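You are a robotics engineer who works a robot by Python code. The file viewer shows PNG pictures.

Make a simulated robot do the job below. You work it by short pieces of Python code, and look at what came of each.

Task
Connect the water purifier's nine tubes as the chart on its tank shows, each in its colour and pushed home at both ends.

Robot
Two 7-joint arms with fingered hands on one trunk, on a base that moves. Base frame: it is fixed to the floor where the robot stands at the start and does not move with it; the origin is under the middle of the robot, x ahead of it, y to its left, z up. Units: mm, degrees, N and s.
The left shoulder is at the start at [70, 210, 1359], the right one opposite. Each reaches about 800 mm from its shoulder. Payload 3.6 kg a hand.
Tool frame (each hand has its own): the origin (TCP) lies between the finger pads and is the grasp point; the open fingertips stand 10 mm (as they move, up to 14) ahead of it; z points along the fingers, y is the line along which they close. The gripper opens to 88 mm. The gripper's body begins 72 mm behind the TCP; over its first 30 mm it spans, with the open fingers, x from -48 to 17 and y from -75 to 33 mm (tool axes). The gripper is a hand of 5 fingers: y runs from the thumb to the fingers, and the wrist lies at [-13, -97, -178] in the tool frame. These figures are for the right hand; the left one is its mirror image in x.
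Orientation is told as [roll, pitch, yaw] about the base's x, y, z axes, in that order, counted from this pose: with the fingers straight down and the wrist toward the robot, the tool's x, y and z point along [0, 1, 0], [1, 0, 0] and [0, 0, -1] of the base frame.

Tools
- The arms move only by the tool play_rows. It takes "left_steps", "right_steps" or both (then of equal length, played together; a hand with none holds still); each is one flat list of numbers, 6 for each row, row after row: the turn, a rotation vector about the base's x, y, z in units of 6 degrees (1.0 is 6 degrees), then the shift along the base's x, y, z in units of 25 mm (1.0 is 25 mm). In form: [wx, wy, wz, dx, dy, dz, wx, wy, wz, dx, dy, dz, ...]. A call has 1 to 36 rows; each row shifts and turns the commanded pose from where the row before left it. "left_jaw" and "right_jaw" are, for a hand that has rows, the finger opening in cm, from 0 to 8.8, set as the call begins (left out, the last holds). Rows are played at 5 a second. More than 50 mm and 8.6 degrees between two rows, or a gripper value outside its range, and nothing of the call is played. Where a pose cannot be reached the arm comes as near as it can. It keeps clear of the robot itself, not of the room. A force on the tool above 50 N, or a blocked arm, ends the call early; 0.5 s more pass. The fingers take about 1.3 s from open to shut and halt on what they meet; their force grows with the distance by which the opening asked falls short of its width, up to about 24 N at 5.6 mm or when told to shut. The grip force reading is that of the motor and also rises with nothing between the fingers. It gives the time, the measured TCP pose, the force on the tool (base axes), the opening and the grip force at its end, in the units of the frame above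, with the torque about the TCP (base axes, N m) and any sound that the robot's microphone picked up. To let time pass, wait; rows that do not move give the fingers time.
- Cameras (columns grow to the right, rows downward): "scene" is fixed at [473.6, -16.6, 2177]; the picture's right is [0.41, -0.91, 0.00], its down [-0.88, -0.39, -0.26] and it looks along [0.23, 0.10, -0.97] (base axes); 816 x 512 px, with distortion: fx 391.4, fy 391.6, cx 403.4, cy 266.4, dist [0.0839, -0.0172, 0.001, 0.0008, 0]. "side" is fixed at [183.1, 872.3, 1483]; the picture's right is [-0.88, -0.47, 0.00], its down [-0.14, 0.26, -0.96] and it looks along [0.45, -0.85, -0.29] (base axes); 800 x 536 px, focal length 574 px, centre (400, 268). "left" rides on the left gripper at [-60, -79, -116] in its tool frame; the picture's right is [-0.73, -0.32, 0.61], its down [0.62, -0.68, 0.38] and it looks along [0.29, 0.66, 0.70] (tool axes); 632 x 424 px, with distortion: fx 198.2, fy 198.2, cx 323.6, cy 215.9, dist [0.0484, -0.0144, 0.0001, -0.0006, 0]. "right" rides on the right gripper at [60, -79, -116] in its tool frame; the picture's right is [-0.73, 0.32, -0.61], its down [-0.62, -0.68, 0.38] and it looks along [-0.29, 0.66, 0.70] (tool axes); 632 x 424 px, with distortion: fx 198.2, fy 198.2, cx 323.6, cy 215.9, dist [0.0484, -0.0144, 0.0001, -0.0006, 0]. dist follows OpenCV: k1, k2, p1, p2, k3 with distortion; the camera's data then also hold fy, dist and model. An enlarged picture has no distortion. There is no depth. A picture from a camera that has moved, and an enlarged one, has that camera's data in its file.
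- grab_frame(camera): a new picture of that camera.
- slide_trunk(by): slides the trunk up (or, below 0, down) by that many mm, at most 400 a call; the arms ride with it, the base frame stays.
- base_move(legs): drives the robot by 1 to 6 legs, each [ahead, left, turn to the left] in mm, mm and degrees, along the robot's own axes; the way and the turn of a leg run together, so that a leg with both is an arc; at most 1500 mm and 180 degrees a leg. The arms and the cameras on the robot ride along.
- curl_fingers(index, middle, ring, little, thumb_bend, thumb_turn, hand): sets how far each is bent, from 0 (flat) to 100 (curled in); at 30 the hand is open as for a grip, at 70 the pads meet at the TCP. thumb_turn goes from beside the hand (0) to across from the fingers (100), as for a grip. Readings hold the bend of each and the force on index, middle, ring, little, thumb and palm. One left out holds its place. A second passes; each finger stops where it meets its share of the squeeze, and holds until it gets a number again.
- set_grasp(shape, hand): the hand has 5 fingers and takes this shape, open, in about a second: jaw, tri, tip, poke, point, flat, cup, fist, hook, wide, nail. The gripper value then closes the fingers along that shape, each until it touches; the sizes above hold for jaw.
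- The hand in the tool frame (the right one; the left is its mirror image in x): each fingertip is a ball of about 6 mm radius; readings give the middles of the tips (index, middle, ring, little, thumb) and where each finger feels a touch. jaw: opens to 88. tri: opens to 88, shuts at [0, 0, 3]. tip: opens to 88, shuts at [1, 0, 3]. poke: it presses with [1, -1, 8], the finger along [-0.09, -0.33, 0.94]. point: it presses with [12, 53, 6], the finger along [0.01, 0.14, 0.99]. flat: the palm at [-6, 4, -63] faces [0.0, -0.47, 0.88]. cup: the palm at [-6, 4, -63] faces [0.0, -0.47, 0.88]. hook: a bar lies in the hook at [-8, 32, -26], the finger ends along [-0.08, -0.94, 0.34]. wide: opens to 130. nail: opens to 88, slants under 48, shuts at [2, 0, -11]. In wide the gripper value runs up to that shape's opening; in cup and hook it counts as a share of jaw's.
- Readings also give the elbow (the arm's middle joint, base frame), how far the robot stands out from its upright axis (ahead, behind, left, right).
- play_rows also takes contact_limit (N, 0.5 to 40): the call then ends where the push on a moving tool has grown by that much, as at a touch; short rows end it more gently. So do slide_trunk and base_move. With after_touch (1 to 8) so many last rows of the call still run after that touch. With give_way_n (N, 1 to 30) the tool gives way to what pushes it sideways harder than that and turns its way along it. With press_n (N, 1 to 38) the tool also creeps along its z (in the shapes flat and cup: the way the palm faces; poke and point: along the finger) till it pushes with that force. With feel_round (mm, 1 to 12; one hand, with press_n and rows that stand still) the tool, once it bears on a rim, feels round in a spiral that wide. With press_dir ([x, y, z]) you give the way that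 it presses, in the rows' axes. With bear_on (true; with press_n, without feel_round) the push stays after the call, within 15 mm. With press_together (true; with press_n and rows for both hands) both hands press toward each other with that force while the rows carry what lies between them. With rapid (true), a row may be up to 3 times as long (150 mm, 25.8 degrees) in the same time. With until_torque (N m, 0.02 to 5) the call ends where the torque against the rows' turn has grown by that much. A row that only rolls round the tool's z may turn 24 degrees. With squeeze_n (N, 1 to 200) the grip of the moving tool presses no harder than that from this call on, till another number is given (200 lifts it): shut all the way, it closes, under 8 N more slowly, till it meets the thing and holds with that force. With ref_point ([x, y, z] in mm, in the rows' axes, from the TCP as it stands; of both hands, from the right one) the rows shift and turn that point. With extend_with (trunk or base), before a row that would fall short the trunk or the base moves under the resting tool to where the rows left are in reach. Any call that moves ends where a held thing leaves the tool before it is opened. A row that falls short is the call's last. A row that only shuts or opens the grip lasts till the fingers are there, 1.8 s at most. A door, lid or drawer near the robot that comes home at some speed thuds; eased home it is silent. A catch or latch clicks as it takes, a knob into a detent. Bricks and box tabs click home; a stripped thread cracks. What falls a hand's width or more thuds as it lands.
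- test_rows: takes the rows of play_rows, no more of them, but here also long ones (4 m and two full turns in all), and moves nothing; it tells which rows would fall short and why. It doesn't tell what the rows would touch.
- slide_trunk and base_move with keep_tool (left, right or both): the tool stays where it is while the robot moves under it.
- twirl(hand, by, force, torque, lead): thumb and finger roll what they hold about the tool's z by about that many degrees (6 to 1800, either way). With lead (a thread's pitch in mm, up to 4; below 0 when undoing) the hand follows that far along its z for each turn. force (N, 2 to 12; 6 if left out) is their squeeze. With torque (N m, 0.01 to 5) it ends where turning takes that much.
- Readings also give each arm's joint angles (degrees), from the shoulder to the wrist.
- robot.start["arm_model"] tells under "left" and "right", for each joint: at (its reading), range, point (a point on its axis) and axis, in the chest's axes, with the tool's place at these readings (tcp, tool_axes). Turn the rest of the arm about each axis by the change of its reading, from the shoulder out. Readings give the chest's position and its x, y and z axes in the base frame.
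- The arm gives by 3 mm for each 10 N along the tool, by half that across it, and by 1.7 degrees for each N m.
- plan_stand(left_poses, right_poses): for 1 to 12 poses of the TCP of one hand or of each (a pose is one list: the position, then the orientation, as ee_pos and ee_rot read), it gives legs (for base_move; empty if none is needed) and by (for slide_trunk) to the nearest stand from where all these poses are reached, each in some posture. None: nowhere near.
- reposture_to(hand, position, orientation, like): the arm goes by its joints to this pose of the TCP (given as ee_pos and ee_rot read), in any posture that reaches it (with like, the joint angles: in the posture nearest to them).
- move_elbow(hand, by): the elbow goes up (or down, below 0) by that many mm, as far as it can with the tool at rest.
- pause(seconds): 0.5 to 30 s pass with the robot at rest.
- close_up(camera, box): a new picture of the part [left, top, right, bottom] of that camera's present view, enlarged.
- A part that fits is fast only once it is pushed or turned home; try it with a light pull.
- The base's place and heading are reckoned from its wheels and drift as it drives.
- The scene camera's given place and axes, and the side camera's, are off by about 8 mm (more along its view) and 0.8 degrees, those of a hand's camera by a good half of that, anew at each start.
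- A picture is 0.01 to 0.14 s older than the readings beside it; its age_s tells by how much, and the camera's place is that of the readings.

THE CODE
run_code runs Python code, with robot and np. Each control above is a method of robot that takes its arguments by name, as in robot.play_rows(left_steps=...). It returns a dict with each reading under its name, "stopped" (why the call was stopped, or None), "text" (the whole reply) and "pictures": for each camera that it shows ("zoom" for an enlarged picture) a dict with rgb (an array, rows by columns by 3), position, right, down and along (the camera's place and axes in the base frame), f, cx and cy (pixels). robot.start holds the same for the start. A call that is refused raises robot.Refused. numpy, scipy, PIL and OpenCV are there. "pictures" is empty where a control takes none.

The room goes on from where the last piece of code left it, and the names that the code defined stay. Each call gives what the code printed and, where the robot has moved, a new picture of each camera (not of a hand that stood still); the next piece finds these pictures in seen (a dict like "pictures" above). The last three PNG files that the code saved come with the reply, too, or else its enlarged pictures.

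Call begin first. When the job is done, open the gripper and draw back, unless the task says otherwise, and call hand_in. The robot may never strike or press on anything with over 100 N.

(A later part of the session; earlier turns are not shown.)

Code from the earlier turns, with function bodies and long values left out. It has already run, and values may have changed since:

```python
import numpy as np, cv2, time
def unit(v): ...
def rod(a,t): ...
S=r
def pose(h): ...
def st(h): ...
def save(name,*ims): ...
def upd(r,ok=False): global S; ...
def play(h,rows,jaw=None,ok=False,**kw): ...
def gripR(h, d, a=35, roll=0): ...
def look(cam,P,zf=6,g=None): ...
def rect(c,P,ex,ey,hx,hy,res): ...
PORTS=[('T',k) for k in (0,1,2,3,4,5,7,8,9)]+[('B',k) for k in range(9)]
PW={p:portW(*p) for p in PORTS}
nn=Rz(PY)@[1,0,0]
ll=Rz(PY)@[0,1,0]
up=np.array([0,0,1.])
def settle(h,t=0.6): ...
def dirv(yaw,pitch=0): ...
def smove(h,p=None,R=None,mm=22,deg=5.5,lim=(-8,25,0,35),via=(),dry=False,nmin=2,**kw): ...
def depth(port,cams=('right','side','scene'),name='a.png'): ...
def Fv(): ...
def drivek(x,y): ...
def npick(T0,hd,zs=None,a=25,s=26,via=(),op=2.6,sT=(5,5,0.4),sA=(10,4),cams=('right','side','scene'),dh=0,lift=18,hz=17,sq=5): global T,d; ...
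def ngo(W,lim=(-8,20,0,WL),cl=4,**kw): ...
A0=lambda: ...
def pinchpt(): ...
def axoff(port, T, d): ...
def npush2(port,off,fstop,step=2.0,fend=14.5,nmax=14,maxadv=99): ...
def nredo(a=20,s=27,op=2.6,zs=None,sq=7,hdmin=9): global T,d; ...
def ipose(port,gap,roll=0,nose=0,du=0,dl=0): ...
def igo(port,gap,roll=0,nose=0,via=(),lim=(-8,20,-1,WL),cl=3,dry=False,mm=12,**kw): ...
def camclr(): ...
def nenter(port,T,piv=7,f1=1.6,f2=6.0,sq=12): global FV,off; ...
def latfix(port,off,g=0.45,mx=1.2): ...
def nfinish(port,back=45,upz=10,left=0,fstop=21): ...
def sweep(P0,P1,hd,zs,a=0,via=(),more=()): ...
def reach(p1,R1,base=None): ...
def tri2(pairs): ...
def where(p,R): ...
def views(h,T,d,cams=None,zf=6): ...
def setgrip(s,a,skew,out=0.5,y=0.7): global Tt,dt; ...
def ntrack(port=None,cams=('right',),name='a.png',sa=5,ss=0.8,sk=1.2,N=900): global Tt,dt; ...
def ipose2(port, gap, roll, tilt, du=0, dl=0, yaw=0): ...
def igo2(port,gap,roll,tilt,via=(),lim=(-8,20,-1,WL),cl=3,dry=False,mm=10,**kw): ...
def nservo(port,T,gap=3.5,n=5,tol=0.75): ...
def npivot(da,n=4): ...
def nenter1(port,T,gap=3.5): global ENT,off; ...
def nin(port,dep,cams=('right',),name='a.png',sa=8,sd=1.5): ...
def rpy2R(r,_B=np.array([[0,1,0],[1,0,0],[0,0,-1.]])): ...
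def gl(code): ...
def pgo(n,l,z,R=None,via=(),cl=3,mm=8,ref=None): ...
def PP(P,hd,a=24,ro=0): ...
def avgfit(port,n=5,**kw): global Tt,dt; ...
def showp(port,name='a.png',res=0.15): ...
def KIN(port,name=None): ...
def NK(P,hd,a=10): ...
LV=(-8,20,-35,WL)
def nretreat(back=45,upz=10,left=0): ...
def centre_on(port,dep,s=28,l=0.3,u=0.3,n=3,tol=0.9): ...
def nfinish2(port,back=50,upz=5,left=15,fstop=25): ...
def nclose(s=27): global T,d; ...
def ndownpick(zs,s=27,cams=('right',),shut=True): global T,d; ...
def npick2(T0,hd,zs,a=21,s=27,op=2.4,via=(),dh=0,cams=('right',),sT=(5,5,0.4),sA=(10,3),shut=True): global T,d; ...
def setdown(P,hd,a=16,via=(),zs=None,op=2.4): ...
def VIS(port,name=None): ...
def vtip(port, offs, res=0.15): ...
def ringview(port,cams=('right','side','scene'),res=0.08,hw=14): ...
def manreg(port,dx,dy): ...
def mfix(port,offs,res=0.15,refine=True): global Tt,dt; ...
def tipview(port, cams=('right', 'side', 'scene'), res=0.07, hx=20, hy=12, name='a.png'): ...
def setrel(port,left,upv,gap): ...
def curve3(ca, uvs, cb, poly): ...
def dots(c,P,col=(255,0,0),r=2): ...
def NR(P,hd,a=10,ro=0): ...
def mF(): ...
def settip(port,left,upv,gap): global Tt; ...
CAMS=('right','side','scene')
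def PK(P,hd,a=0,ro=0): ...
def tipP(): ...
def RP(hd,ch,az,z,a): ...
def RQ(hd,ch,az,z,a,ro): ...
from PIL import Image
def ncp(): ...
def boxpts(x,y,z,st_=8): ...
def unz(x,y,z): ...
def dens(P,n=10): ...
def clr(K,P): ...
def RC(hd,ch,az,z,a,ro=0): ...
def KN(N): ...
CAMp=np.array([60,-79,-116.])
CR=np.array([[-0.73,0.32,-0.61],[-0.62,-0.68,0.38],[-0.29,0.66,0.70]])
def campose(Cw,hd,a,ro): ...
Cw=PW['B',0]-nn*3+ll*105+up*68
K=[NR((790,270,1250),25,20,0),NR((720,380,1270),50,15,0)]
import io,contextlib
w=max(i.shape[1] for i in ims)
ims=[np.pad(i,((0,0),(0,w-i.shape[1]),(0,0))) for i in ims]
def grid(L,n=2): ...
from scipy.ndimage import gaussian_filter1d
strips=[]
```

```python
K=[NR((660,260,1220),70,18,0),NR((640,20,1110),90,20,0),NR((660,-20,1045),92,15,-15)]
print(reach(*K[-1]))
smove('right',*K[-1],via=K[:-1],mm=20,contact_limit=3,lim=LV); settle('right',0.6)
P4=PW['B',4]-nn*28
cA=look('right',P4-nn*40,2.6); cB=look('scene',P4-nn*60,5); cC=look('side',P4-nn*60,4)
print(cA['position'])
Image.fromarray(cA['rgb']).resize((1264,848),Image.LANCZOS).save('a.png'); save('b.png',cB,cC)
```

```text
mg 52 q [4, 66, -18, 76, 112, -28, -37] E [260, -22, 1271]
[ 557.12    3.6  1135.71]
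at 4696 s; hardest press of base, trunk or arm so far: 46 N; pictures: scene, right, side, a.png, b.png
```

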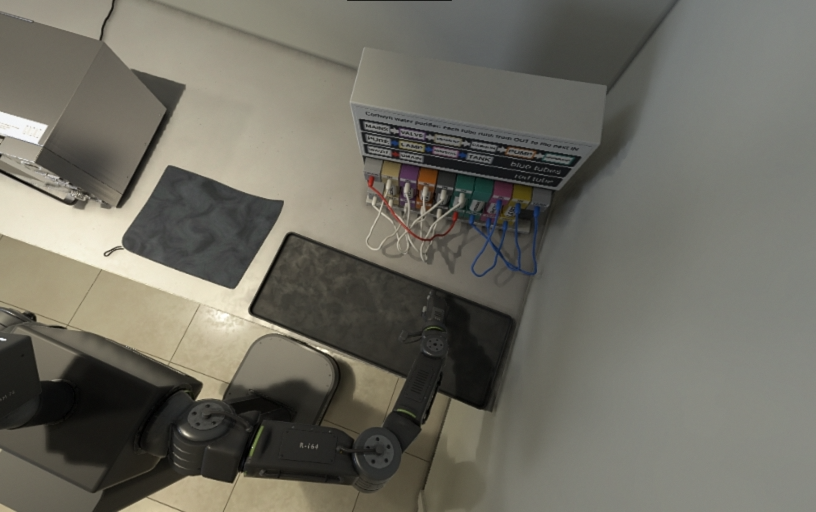

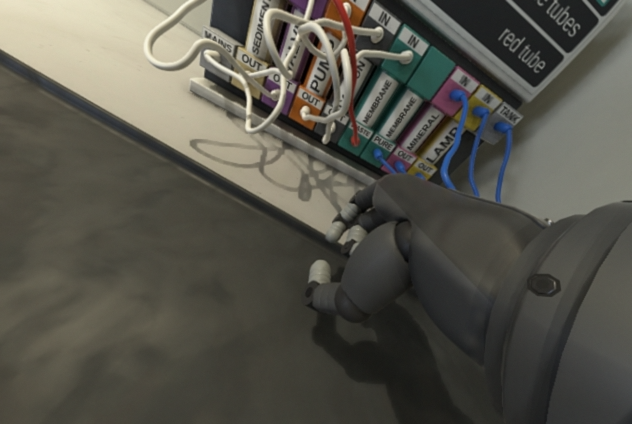

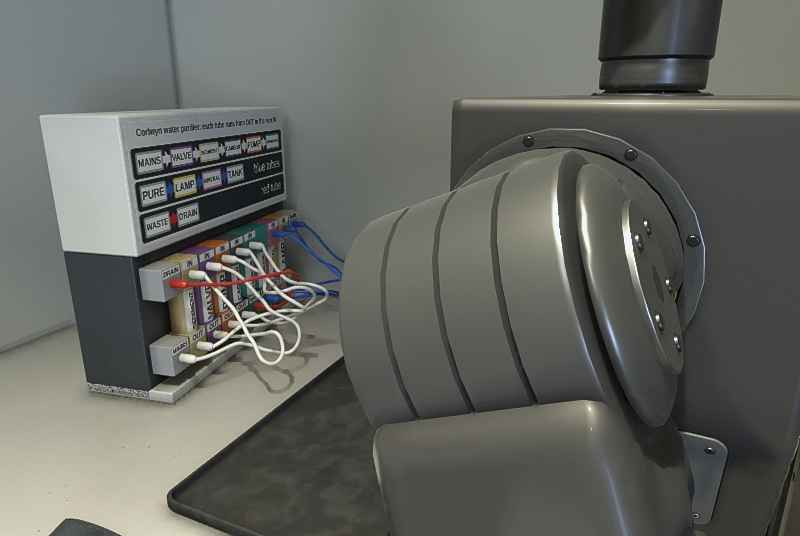

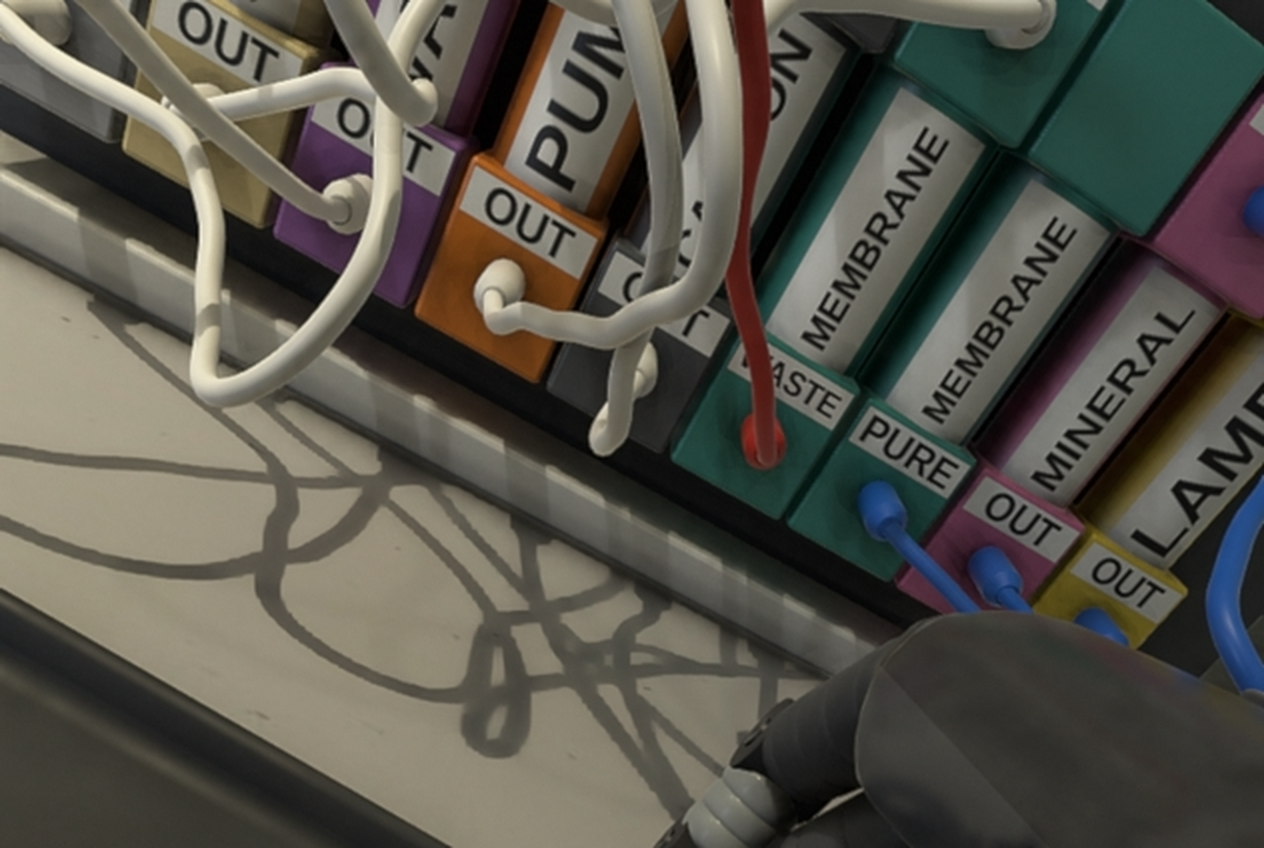

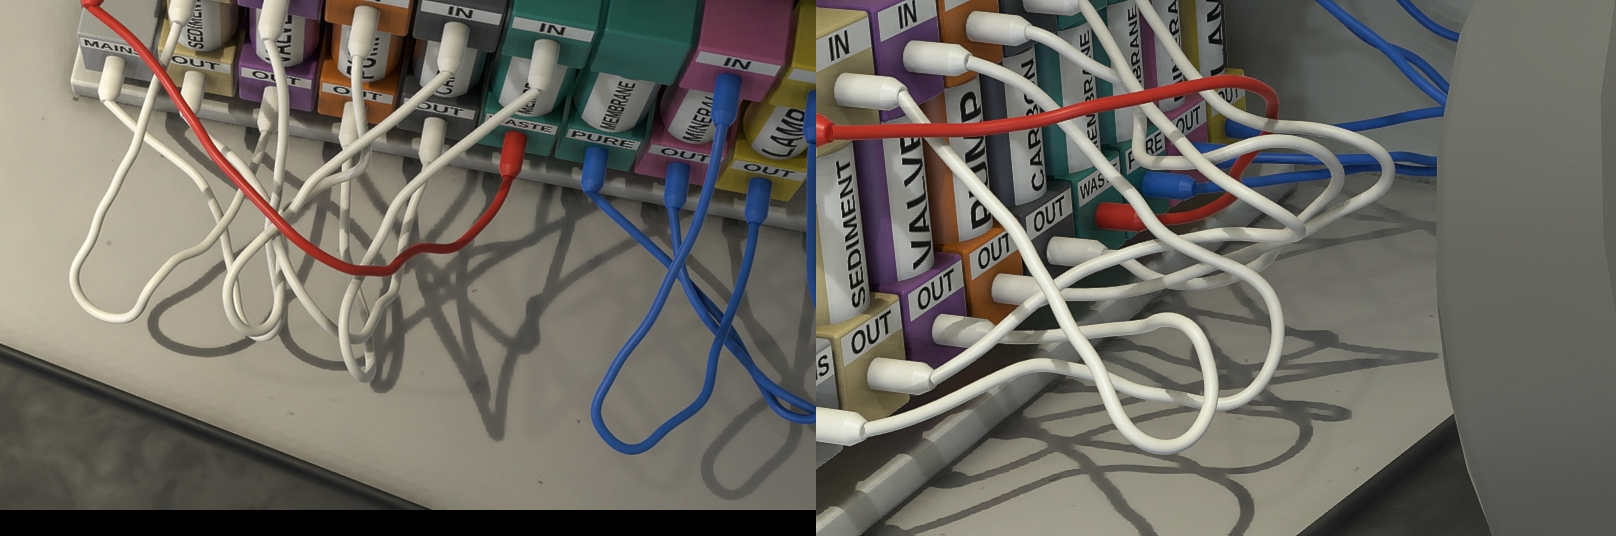

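```python
smove('right',*NR((640,0,1110),95,10,-20),mm=15,contact_limit=3,lim=LV)
upd(robot.set_grasp(shape='point',hand='right')); print('point',S['right_fingertips'],{k:v for k,v in S.items() if 'bend' in k or 'curl' in k})
a0=look('scene',pose('right')[0],6); a1=look('side',pose('right')[0],4)
upd(robot.curl_fingers(index=5,hand='right')); print('flat idx',S['right_fingertips'],{k:v for k,v in S.items() if 'bend' in k or 'curl' in k})
save('a.png',a0,look('scene',pose('right')[0],6)); print([k for k in S if k.startswith('right')])
```

```text
point [[12.0, 53.6, -0.6], [-8.0, -5.6, -44.5], [-20.5, -8.8, -47.9], [-30.3, -8.9, -51.7], [15.7, 28.0, -23.1]] {'left_bend': [90.0, 90.0, 100.0, 100.0, 34.0, 100.0], 'right_bend': [28.0, 98.0, 96.0, 95.0, 100.0, 59.0]}
flat idx [[8.6, 72.3, -11.1], [-8.1, -6.3, -47.9], [-20.9, -8.9, -50.4], [-31.4, -9.3, -54.7], [15.4, 26.2, -23.0]] {'left_bend': [90.0, 90.0, 100.0, 100.0, 35.0, 100.0], 'right_bend': [9.0, 100.0, 98.0, 98.0, 99.0, 87.0]}
['right_ee_pos', 'right_ee_rot', 'right_wrist_force', 'right_mean force', 'right_moment', 'right_opening', 'right_grasp_force', 'right_shape', 'right_bend', 'right_finger forces', 'right_fingertips', 'right_joint angles', 'right_elbow']
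at 4702 s; hardest press of base, trunk or arm so far: 46 N; pictures: scene, right, side, a.png
```

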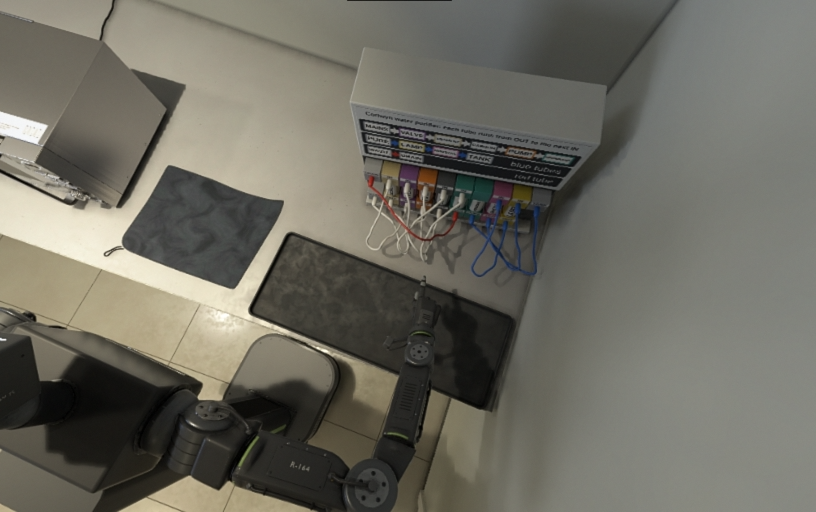

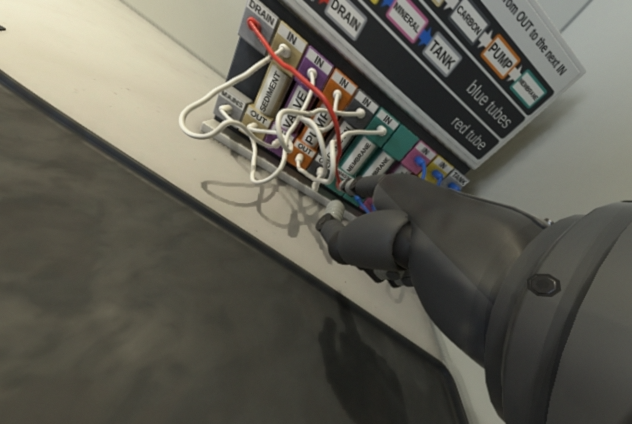

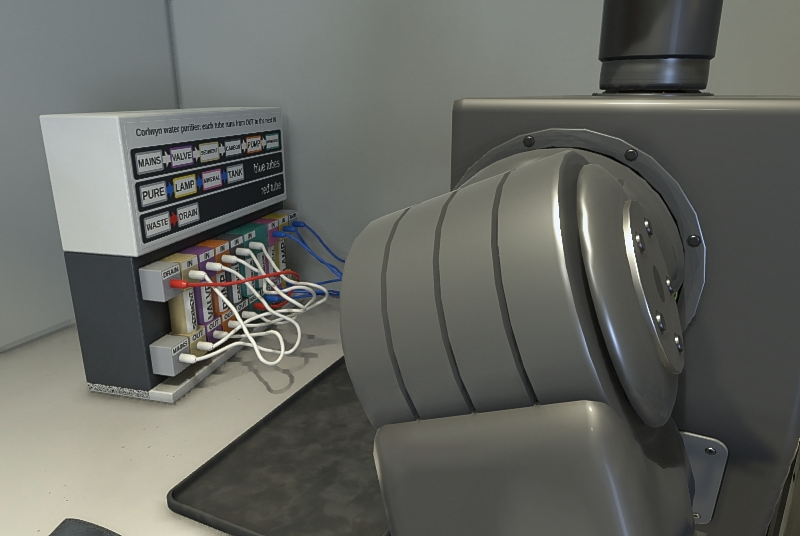

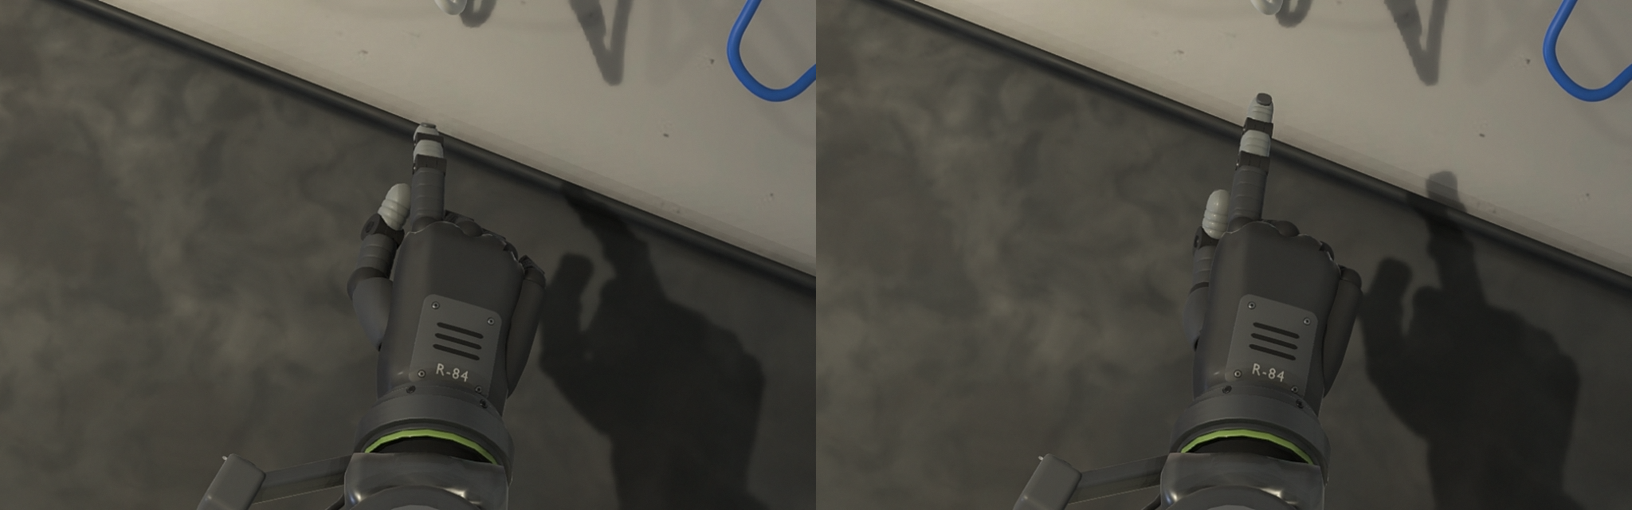

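```python
upd(robot.curl_fingers(index=8,hand='right')); FT=np.array(S['right_fingertips'][0]); print(FT,S['right_bend'])
def FR(az,el,ro=0):
    ft_=unit(np.array([0,0.75,0.66])); xt=np.array([1.,0,0]); A=np.c_[ft_,xt,np.cross(ft_,xt)]
    f=dirv(az)*np.cos(np.radians(el))+up*np.sin(np.radians(el)); x=rod(f,np.radians(ro))@dirv(az+90); B=np.c_[f,x,np.cross(f,x)]
    return B@A.T
def FK(P,az=25,el=-15,ro=0): R=FR(az,el,ro); return np.array(P,float)-R@FT,R
def ftip(): p,R=pose('right'); return p+R@np.array(S['right_fingertips'][0])
Pb=PW['B',4]-nn*33.5+up*6.3-ll*2.5; print(Pb)
for az,el in ((25,-15),(28,-18),(22,-20)):
    K=FK(Pb,az,el); print(az,el,'wrist',(K[0]+K[1]@[-13,-97,-178]).round(),'cam',(K[0]+K[1]@CAMp).round())
    for b in ([161,472,0,1395],[200,380,0,1350],[190,340,0,1320],[210,380,0,1300]): print('   ',b,reach(*K,b),'|',reach(*FK(Pb-dirv(az)*170+up*25,az,el),b)[:6])
```

```text
[  8.5  73.2 -12.4] [8.0, 100.0, 98.0, 98.0, 99.0, 87.0]
[ 907.59   41.64 1065.68]
25 -15 wrist [ 712.  -73. 1139.] cam [ 721.   11. 1091.]
    [161, 472, 0, 1395] none | mg 31 
    [200, 380, 0, 1350] mg 51 q [39, 49, -40, 61, 109, -30, -57] E [426, -48, 1196] | mg 48 
    [190, 340, 0, 1320] mg 59 q [48, 53, -56, 69, 104, -22, -41] E [426, -99, 1196] | mg 45 
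    [210, 380, 0, 1300] mg 54 q [44, 58, -48, 71, 108, -27, -45] E [422, -77, 1182] | mg 45 
28 -18 wrist [ 722.  -82. 1150.] cam [ 724.    2. 1100.]
    [161, 472, 0, 1395] none | mg 26 
    [200, 380, 0, 1350] mg 48 q [45, 50, -48, 57, 114, -33, -60] E [438, -51, 1213] | mg 44 
    [190, 340, 0, 1320] mg 53 q [52, 52, -58, 66, 108, -28, -45] E [434, -97, 1204] | mg 49 
    [210, 380, 0, 1300] mg 49 q [52, 59, -58, 68, 115, -30, -50] E [433, -79, 1201] | mg 43 
22 -20 wrist [ 713.  -60. 1158.] cam [ 722.   22. 1107.]
    [161, 472, 0, 1395] none | mg 38 
    [200, 380, 0, 1350] mg 57 q [48, 55, -58, 66, 104, -24, -39] E [429, -66, 1230] | mg 47 
    [190, 340, 0, 1320] mg 63 q [63, 57, -78, 73, 96, -18, -19] E [436, -110, 1237] | mg 39 
    [210, 380, 0, 1300] mg 60 q [60, 63, -73, 75, 104, -21, -28] E [429, -90, 1225] | mg 41
at 4703 s; hardest press of base, trunk or arm so far: 46 N; pictures: scene, side
```

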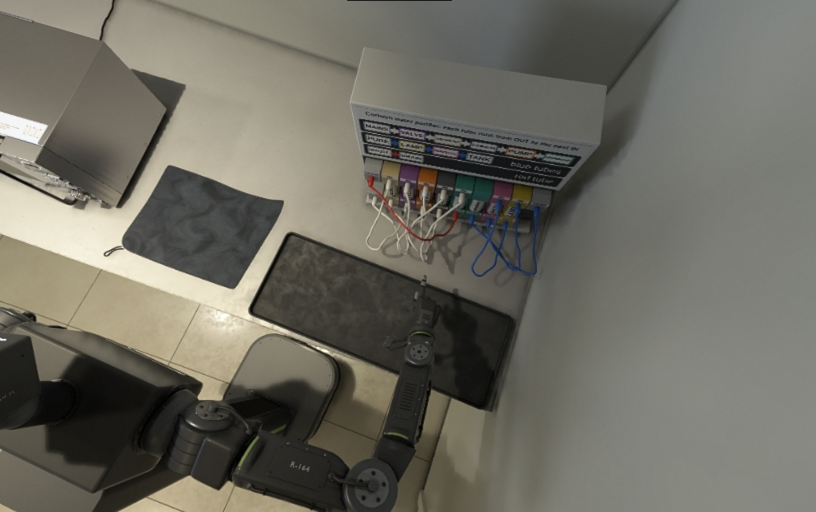

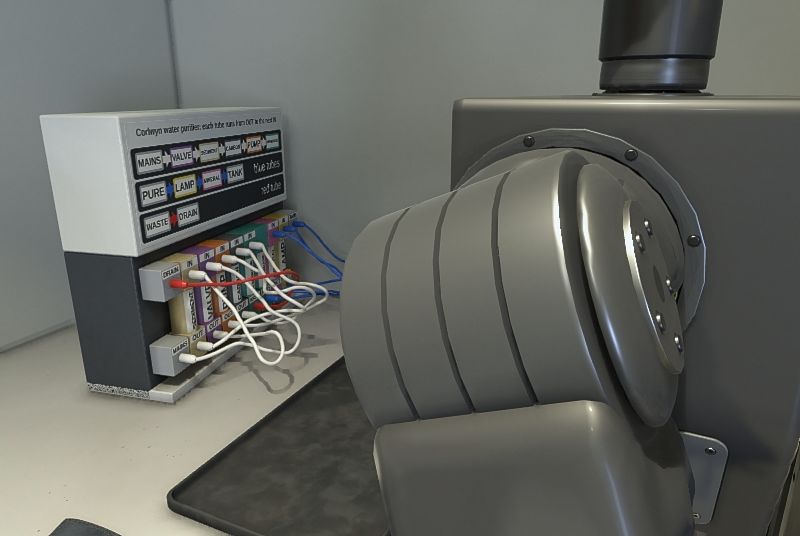

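```python
smove('right',*FK((740,-35,1085),25,-15),mm=14,contact_limit=3,lim=LV); st('right')
upd(robot.slide_trunk(by=-45,keep_tool='right')); drivek(195,378)
smove('right',*FK(Pb-dirv(25)*90,25,-15),mm=9,contact_limit=2.5,lim=LV,ok=True); settle('right',0.6); print(ftip(),Fv())
P4=PW['B',4]-nn*28
save('a.png',look('scene',P4-nn*55,6),look('side',P4-nn*55,6)); save('b.png',look('right',P4-nn*20,4))
```

```text
right t 4707.5 p [688.6, -66.9, 1040.2] rot [0.2, -26.4, 25.1] F [0.2, 0.1, 0.5] M [0.0, 0.01, 0.02] open 33.1 grip 0.0 
   q [21.2, 59.3, -24.1, 49.7, 137.4, -47.6, -90.3] elbow [309.3, -3.3, 1255.0]
base [195.0, 372.5, -1.2]
right t 4711.6 p [686.2, -65.7, 1040.6] rot [0.0, -26.3, 24.9] F [-0.4, -0.7, 0.9] M [0.0, 0.0, 0.0] open 33.1 grip 0.0 
   q [-7.4, 74.9, -14.1, 90.0, 143.9, -21.0, -79.1] elbow [269.1, -133.0, 1266.9]
[ 826.16    2.63 1066.65] [-0.07  0.57 -0.03]
at 4717 s; hardest press of base, trunk or arm so far: 46 N; pictures: scene, right, left, side, a.png, b.png
```

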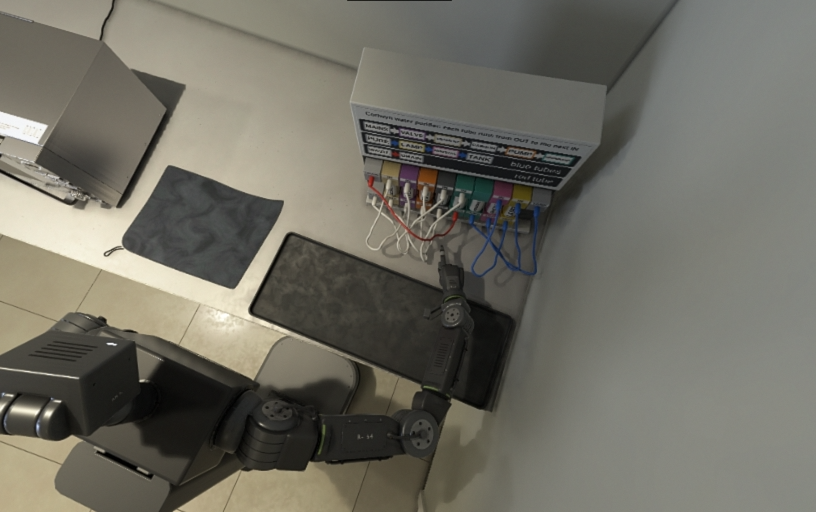

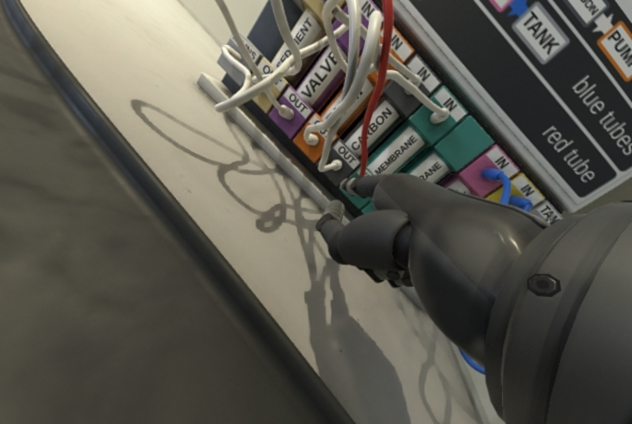

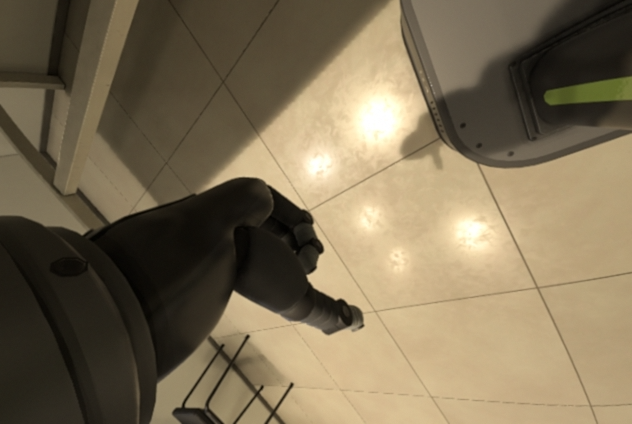

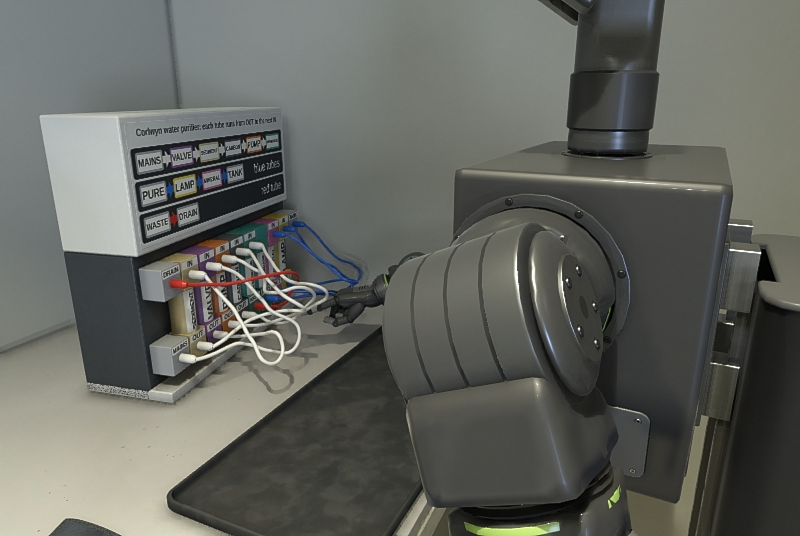

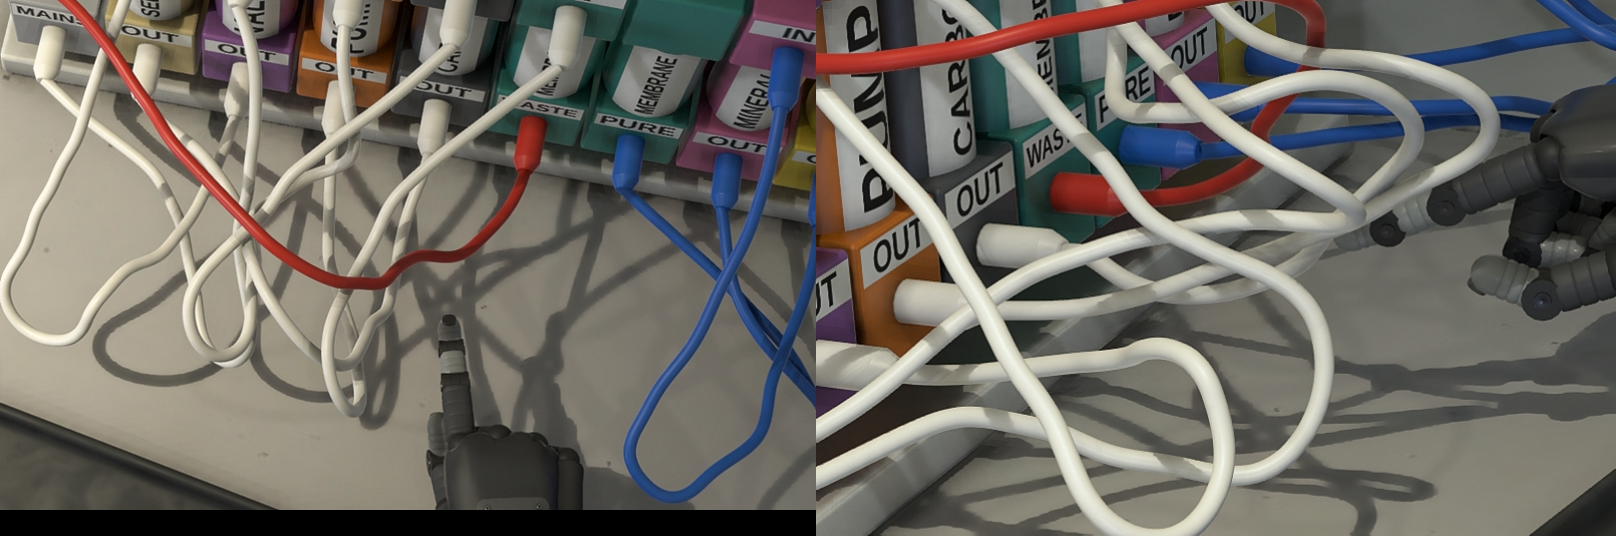

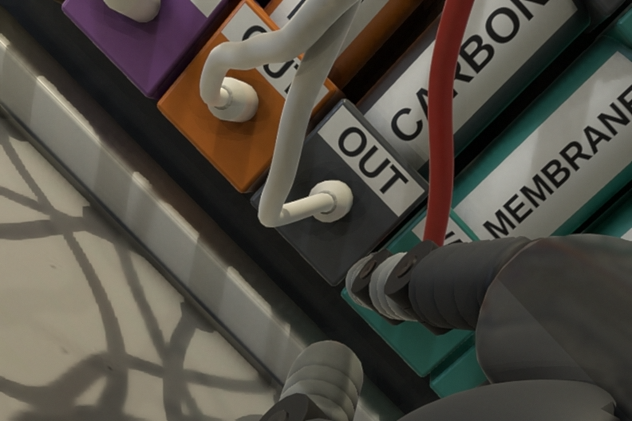

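```python
smove('right',*FK(Pb-nn*15-ll*1.5,25,-15),via=[FK(Pb-dirv(25)*45,25,-15)],mm=6,contact_limit=2.5,lim=LV,ok=True); settle('right',0.6); print(ftip()-Pb,Fv(),S['right_finger forces'])
def aimview(res=0.12):
    out=[]; C_=PW['B',4]-nn*32; Ft=ftip()
    for cn in CAMS:
        c=look(cn,C_,6); v=unit(C_-c['position'])
        if cn=='right': a=-unit(ll-v*(ll@v)); e=np.cross(v,a)
        else: e=unit(np.cross(v,nn)); a=np.cross(e,v)
        hx,hy=32,22
        im=rect(c,C_,a,e,hx,hy,res).astype(float); lo,hi=np.percentile(im,1),np.percentile(im,98); im=np.clip(255*((im-lo)/(hi-lo)).clip(0,1)**0.8,0,255).astype(np.uint8).copy()
        def px(P):
            V=P-c['position']; Q=c['position']+V*((C_-c['position'])@v)/(V@v)-C_; return (int(round((Q@a+hx)/res)),int(round((Q@e+hy)/res)))
        for s_,r_ in ((28.5,3.5),(22.5,7),(0.5,7)):
            for q in np.arange(0,6.28,0.4): cv2.circle(im,px(PW['B',4]-nn*s_+r_*(ll*np.cos(q)+up*np.sin(q))),1,(255,0,0),-1)
        cv2.circle(im,px(Ft),int(6/res),(0,255,0),1); out.append(im)
        print('  %s: left %s up %s in %s'%(cn,*[tuple(np.round((np.array(px(C_+w*10))-px(C_))/10,1).tolist()) for w in (ll,up,nn)]))
    save('a.png',np.hstack(out))
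aimview(); save('b.png',look('scene',P4-nn*55,6),look('side',P4-nn*55,6))
```

```text
[-13.92  -4.92  -1.93] [ 0.25 -0.19 -0.08] [0.0, 0.1, 0.0, 0.0, 0.1, 0.0]
  right: left (-8.4, 0.0) up (0.0, -8.3) in (-0.2, -1.1)
  side: left (3.5, -3.4) up (1.5, 7.7) in (7.3, 0.0)
  scene: left (0.0, -8.3) up (3.1, 0.1) in (7.7, 0.0)
at 4722 s; hardest press of base, trunk or arm so far: 46 N; pictures: scene, right, side, a.png, b.png
```

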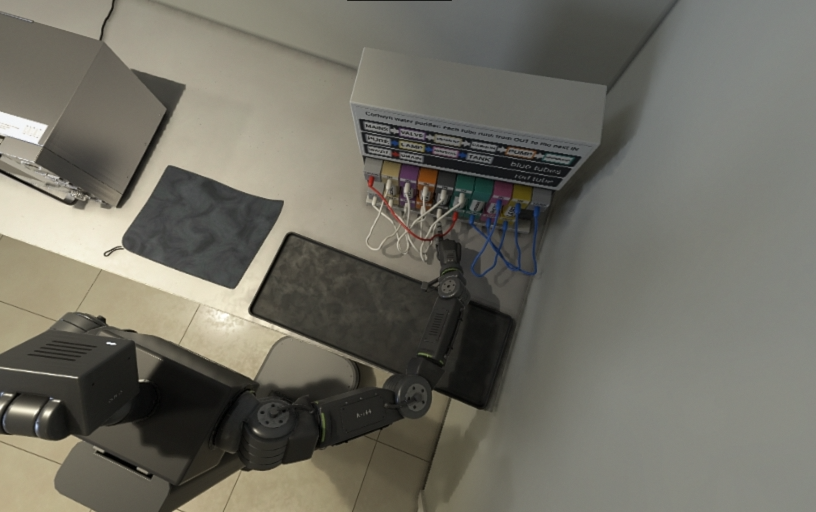

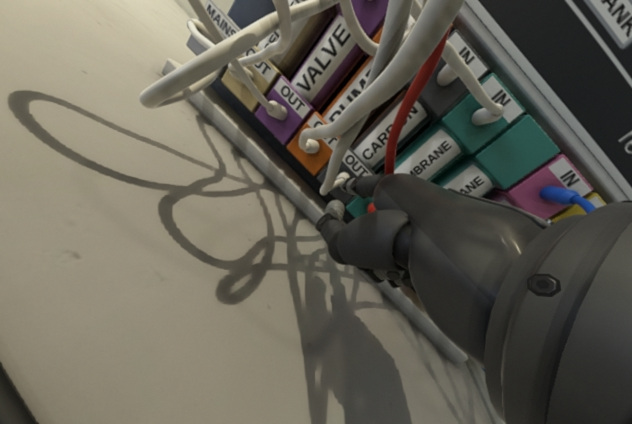

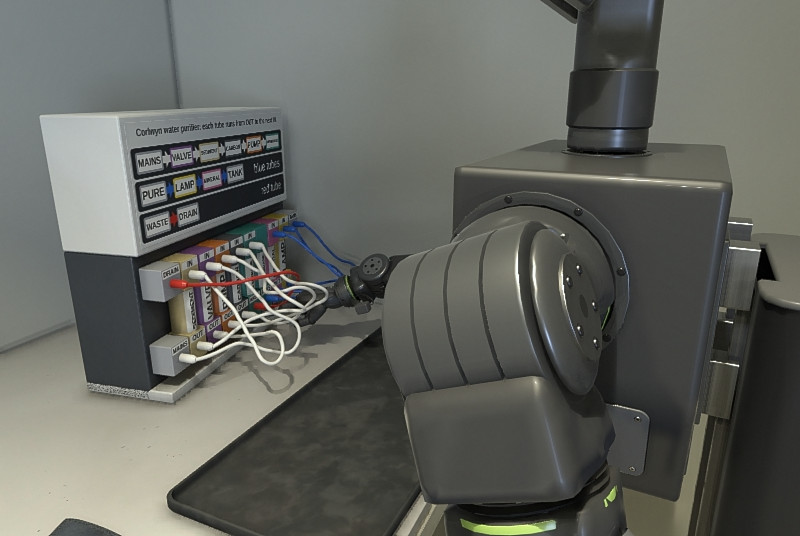

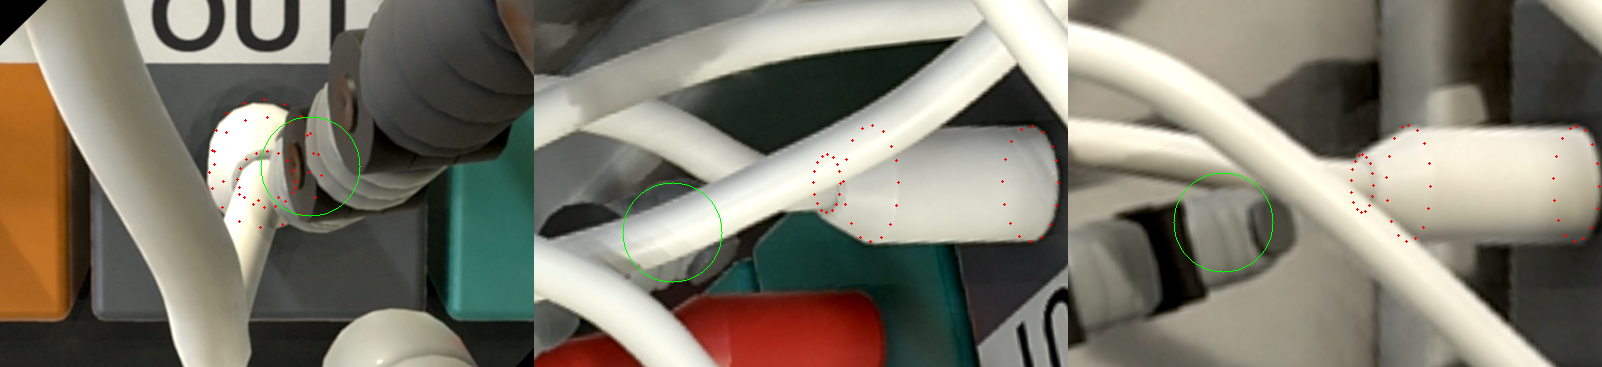

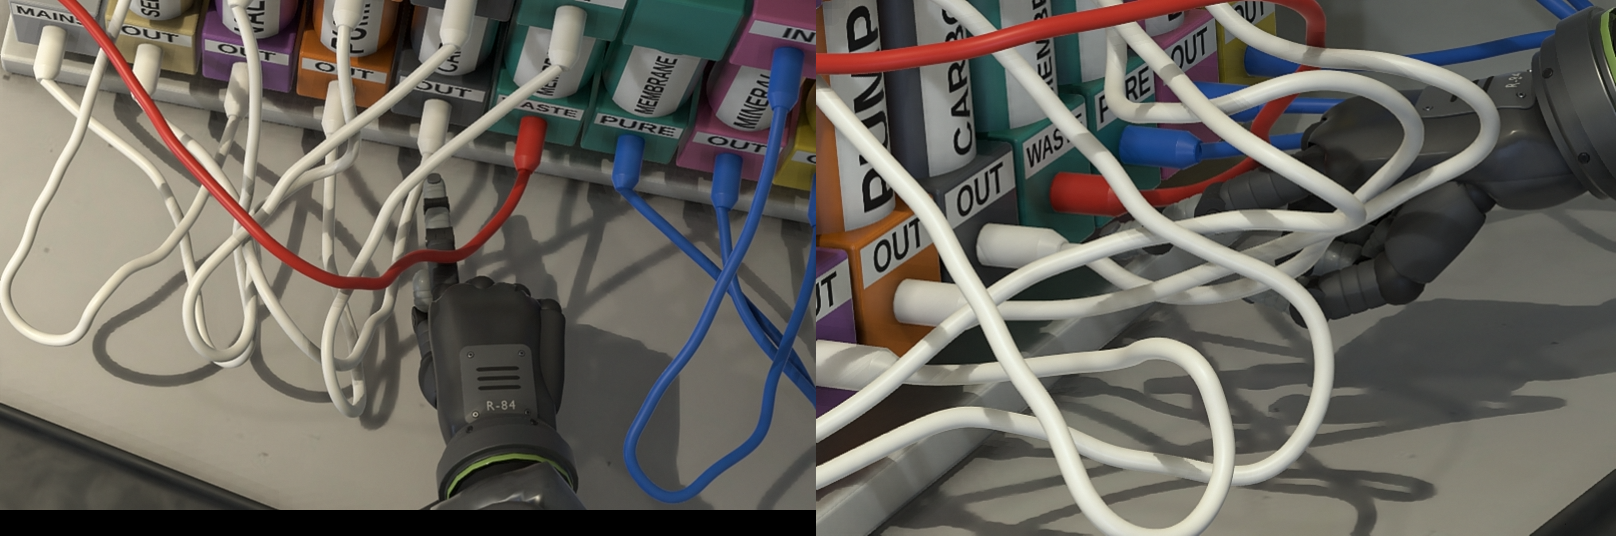

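```python
def frel(): e=ftip()-PW['B',4]; return np.array([e@nn,e@ll,e[2]])
tg=np.array([-2.6,3.4])
e=frel(); print(e)
v=nn*4+ll*(tg[0]-e[1])+up*(tg[1]-e[2]); play('right',[[0,0,0,*(v/50)]]*2+[[0]*6]*3,contact_limit=2,ok=True); print(frel(),Fv())
F0=mF()
for k in range(10):
    e=frel(); v=nn*1.6+0.4*(ll*(tg[0]-e[1])+up*(tg[1]-e[2]))
    r=play('right',[[0,0,0,*(v/25)]]+[[0]*6]*3,ok=True); F=Fv()-F0; print(frel().round(1),F.round(1),S['right_finger forces'][0])
    if -F[0]>1.8 or np.hypot(F[1],F[2])>2: break
aimview()
```

```text
[-48.13  -4.52   4.37]
[-46.88  -2.46   1.81] [-1.57 -0.04  0.59]
[-44.8  -2.7   3.2] [ 0.4 -0.6  0.2] 0.0
[-43.4  -2.9   3.9] [-0.3 -0.2  0.2] 0.0
[-42.5  -2.9   5. ] [-2.2 -0.2  0.5] 0.1
  right: left (-8.4, 0.0) up (0.0, -8.3) in (-0.2, -1.3)
  side: left (3.5, -3.4) up (1.5, 7.7) in (7.3, 0.0)
  scene: left (0.0, -8.3) up (3.1, 0.1) in (7.7, 0.0)
at 4727 s; hardest press of base, trunk or arm so far: 46 N; pictures: scene, right, side, a.png
```

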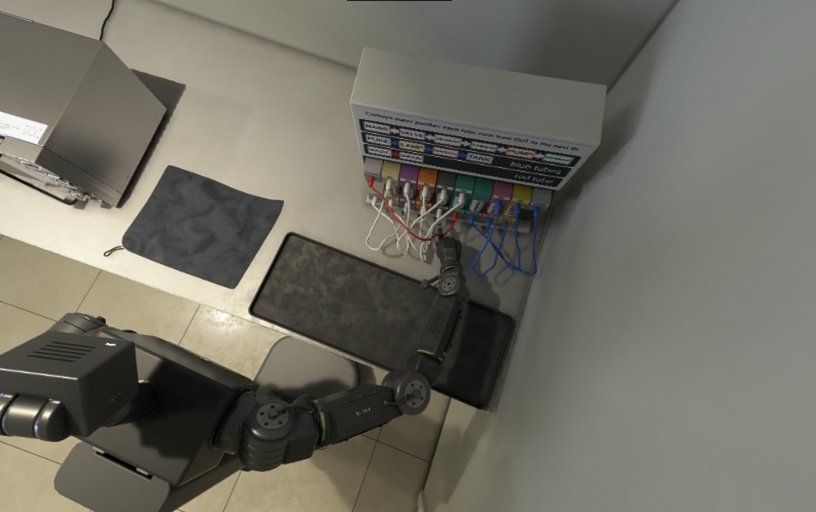

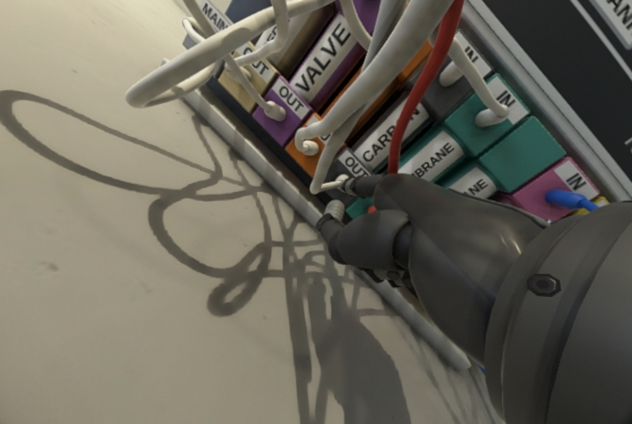

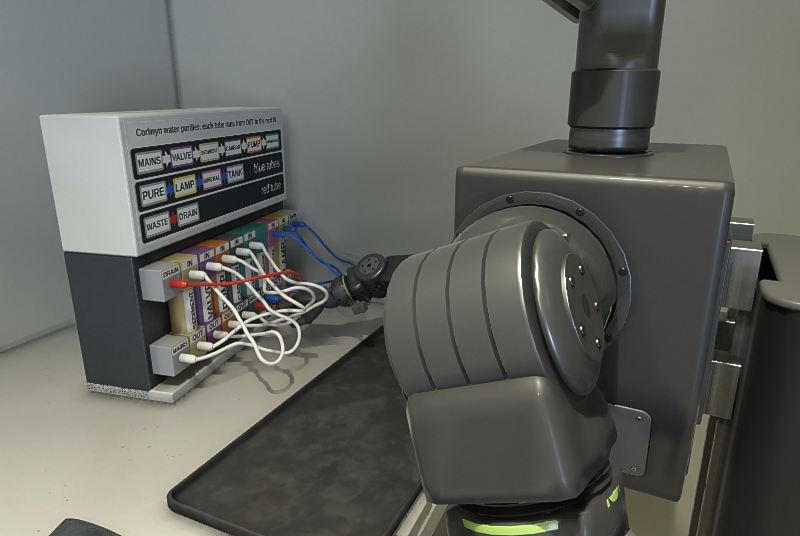

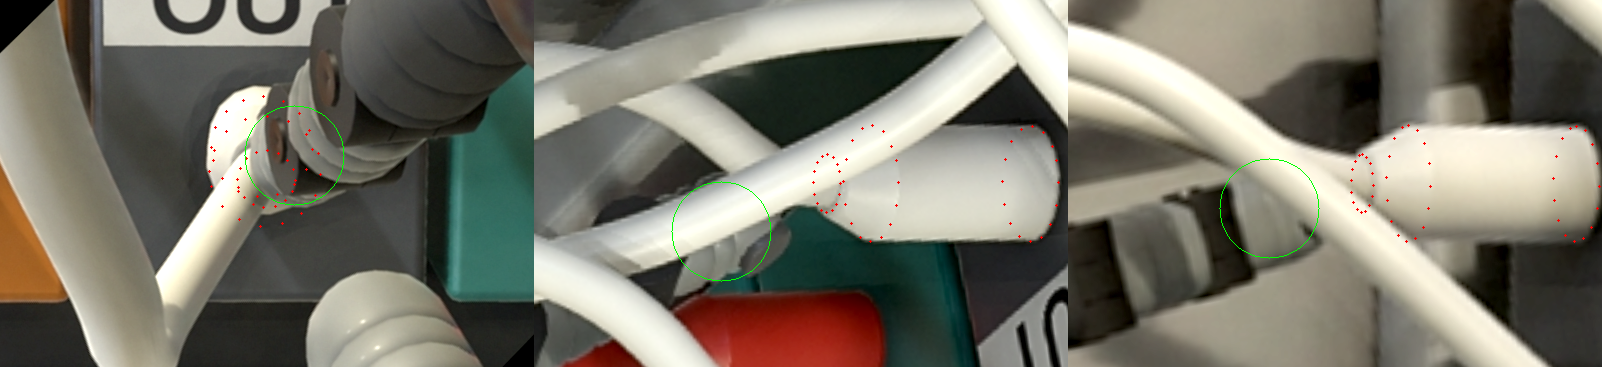

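```python
tg=np.array([-2.3,3.0])
def fpush(fmax,step=1.5,n=10,lat=0.35):
    for k in range(n):
        p,R=pose('right'); e0=p+R@FT-PW['B',4]; v=nn*step+lat*(ll*(tg[0]-e0@ll)+up*(tg[1]-e0[2]))
        r=play('right',[[0,0,0,*(v/25)]]+[[0]*6]*4,ok=True); F=Fv(); print(frel().round(1),'F',F.round(1),'finger',S['right_finger forces'][0],'bend',S['right_bend'][0],'SNAP' if 'snap' in r['text'] else '')
        if -F[0]>fmax or np.hypot(F[1],F[2])>0.45*max(-F[0],6) or frel()[0]>-31 or r.get('stopped'): break
fpush(4.5); aimview()
```

```text
[-42.3  -1.7   4.2] F [-4.9 -0.2  0.9] finger 0.0 bend 9.0 
  right: left (-8.4, 0.0) up (0.0, -8.3) in (-0.3, -1.1)
  side: left (3.5, -3.4) up (1.5, 7.7) in (7.3, 0.0)
  scene: left (0.0, -8.3) up (3.1, 0.1) in (7.7, 0.0)
at 4728 s; hardest press of base, trunk or arm so far: 46 N; pictures: scene, side, a.png
```

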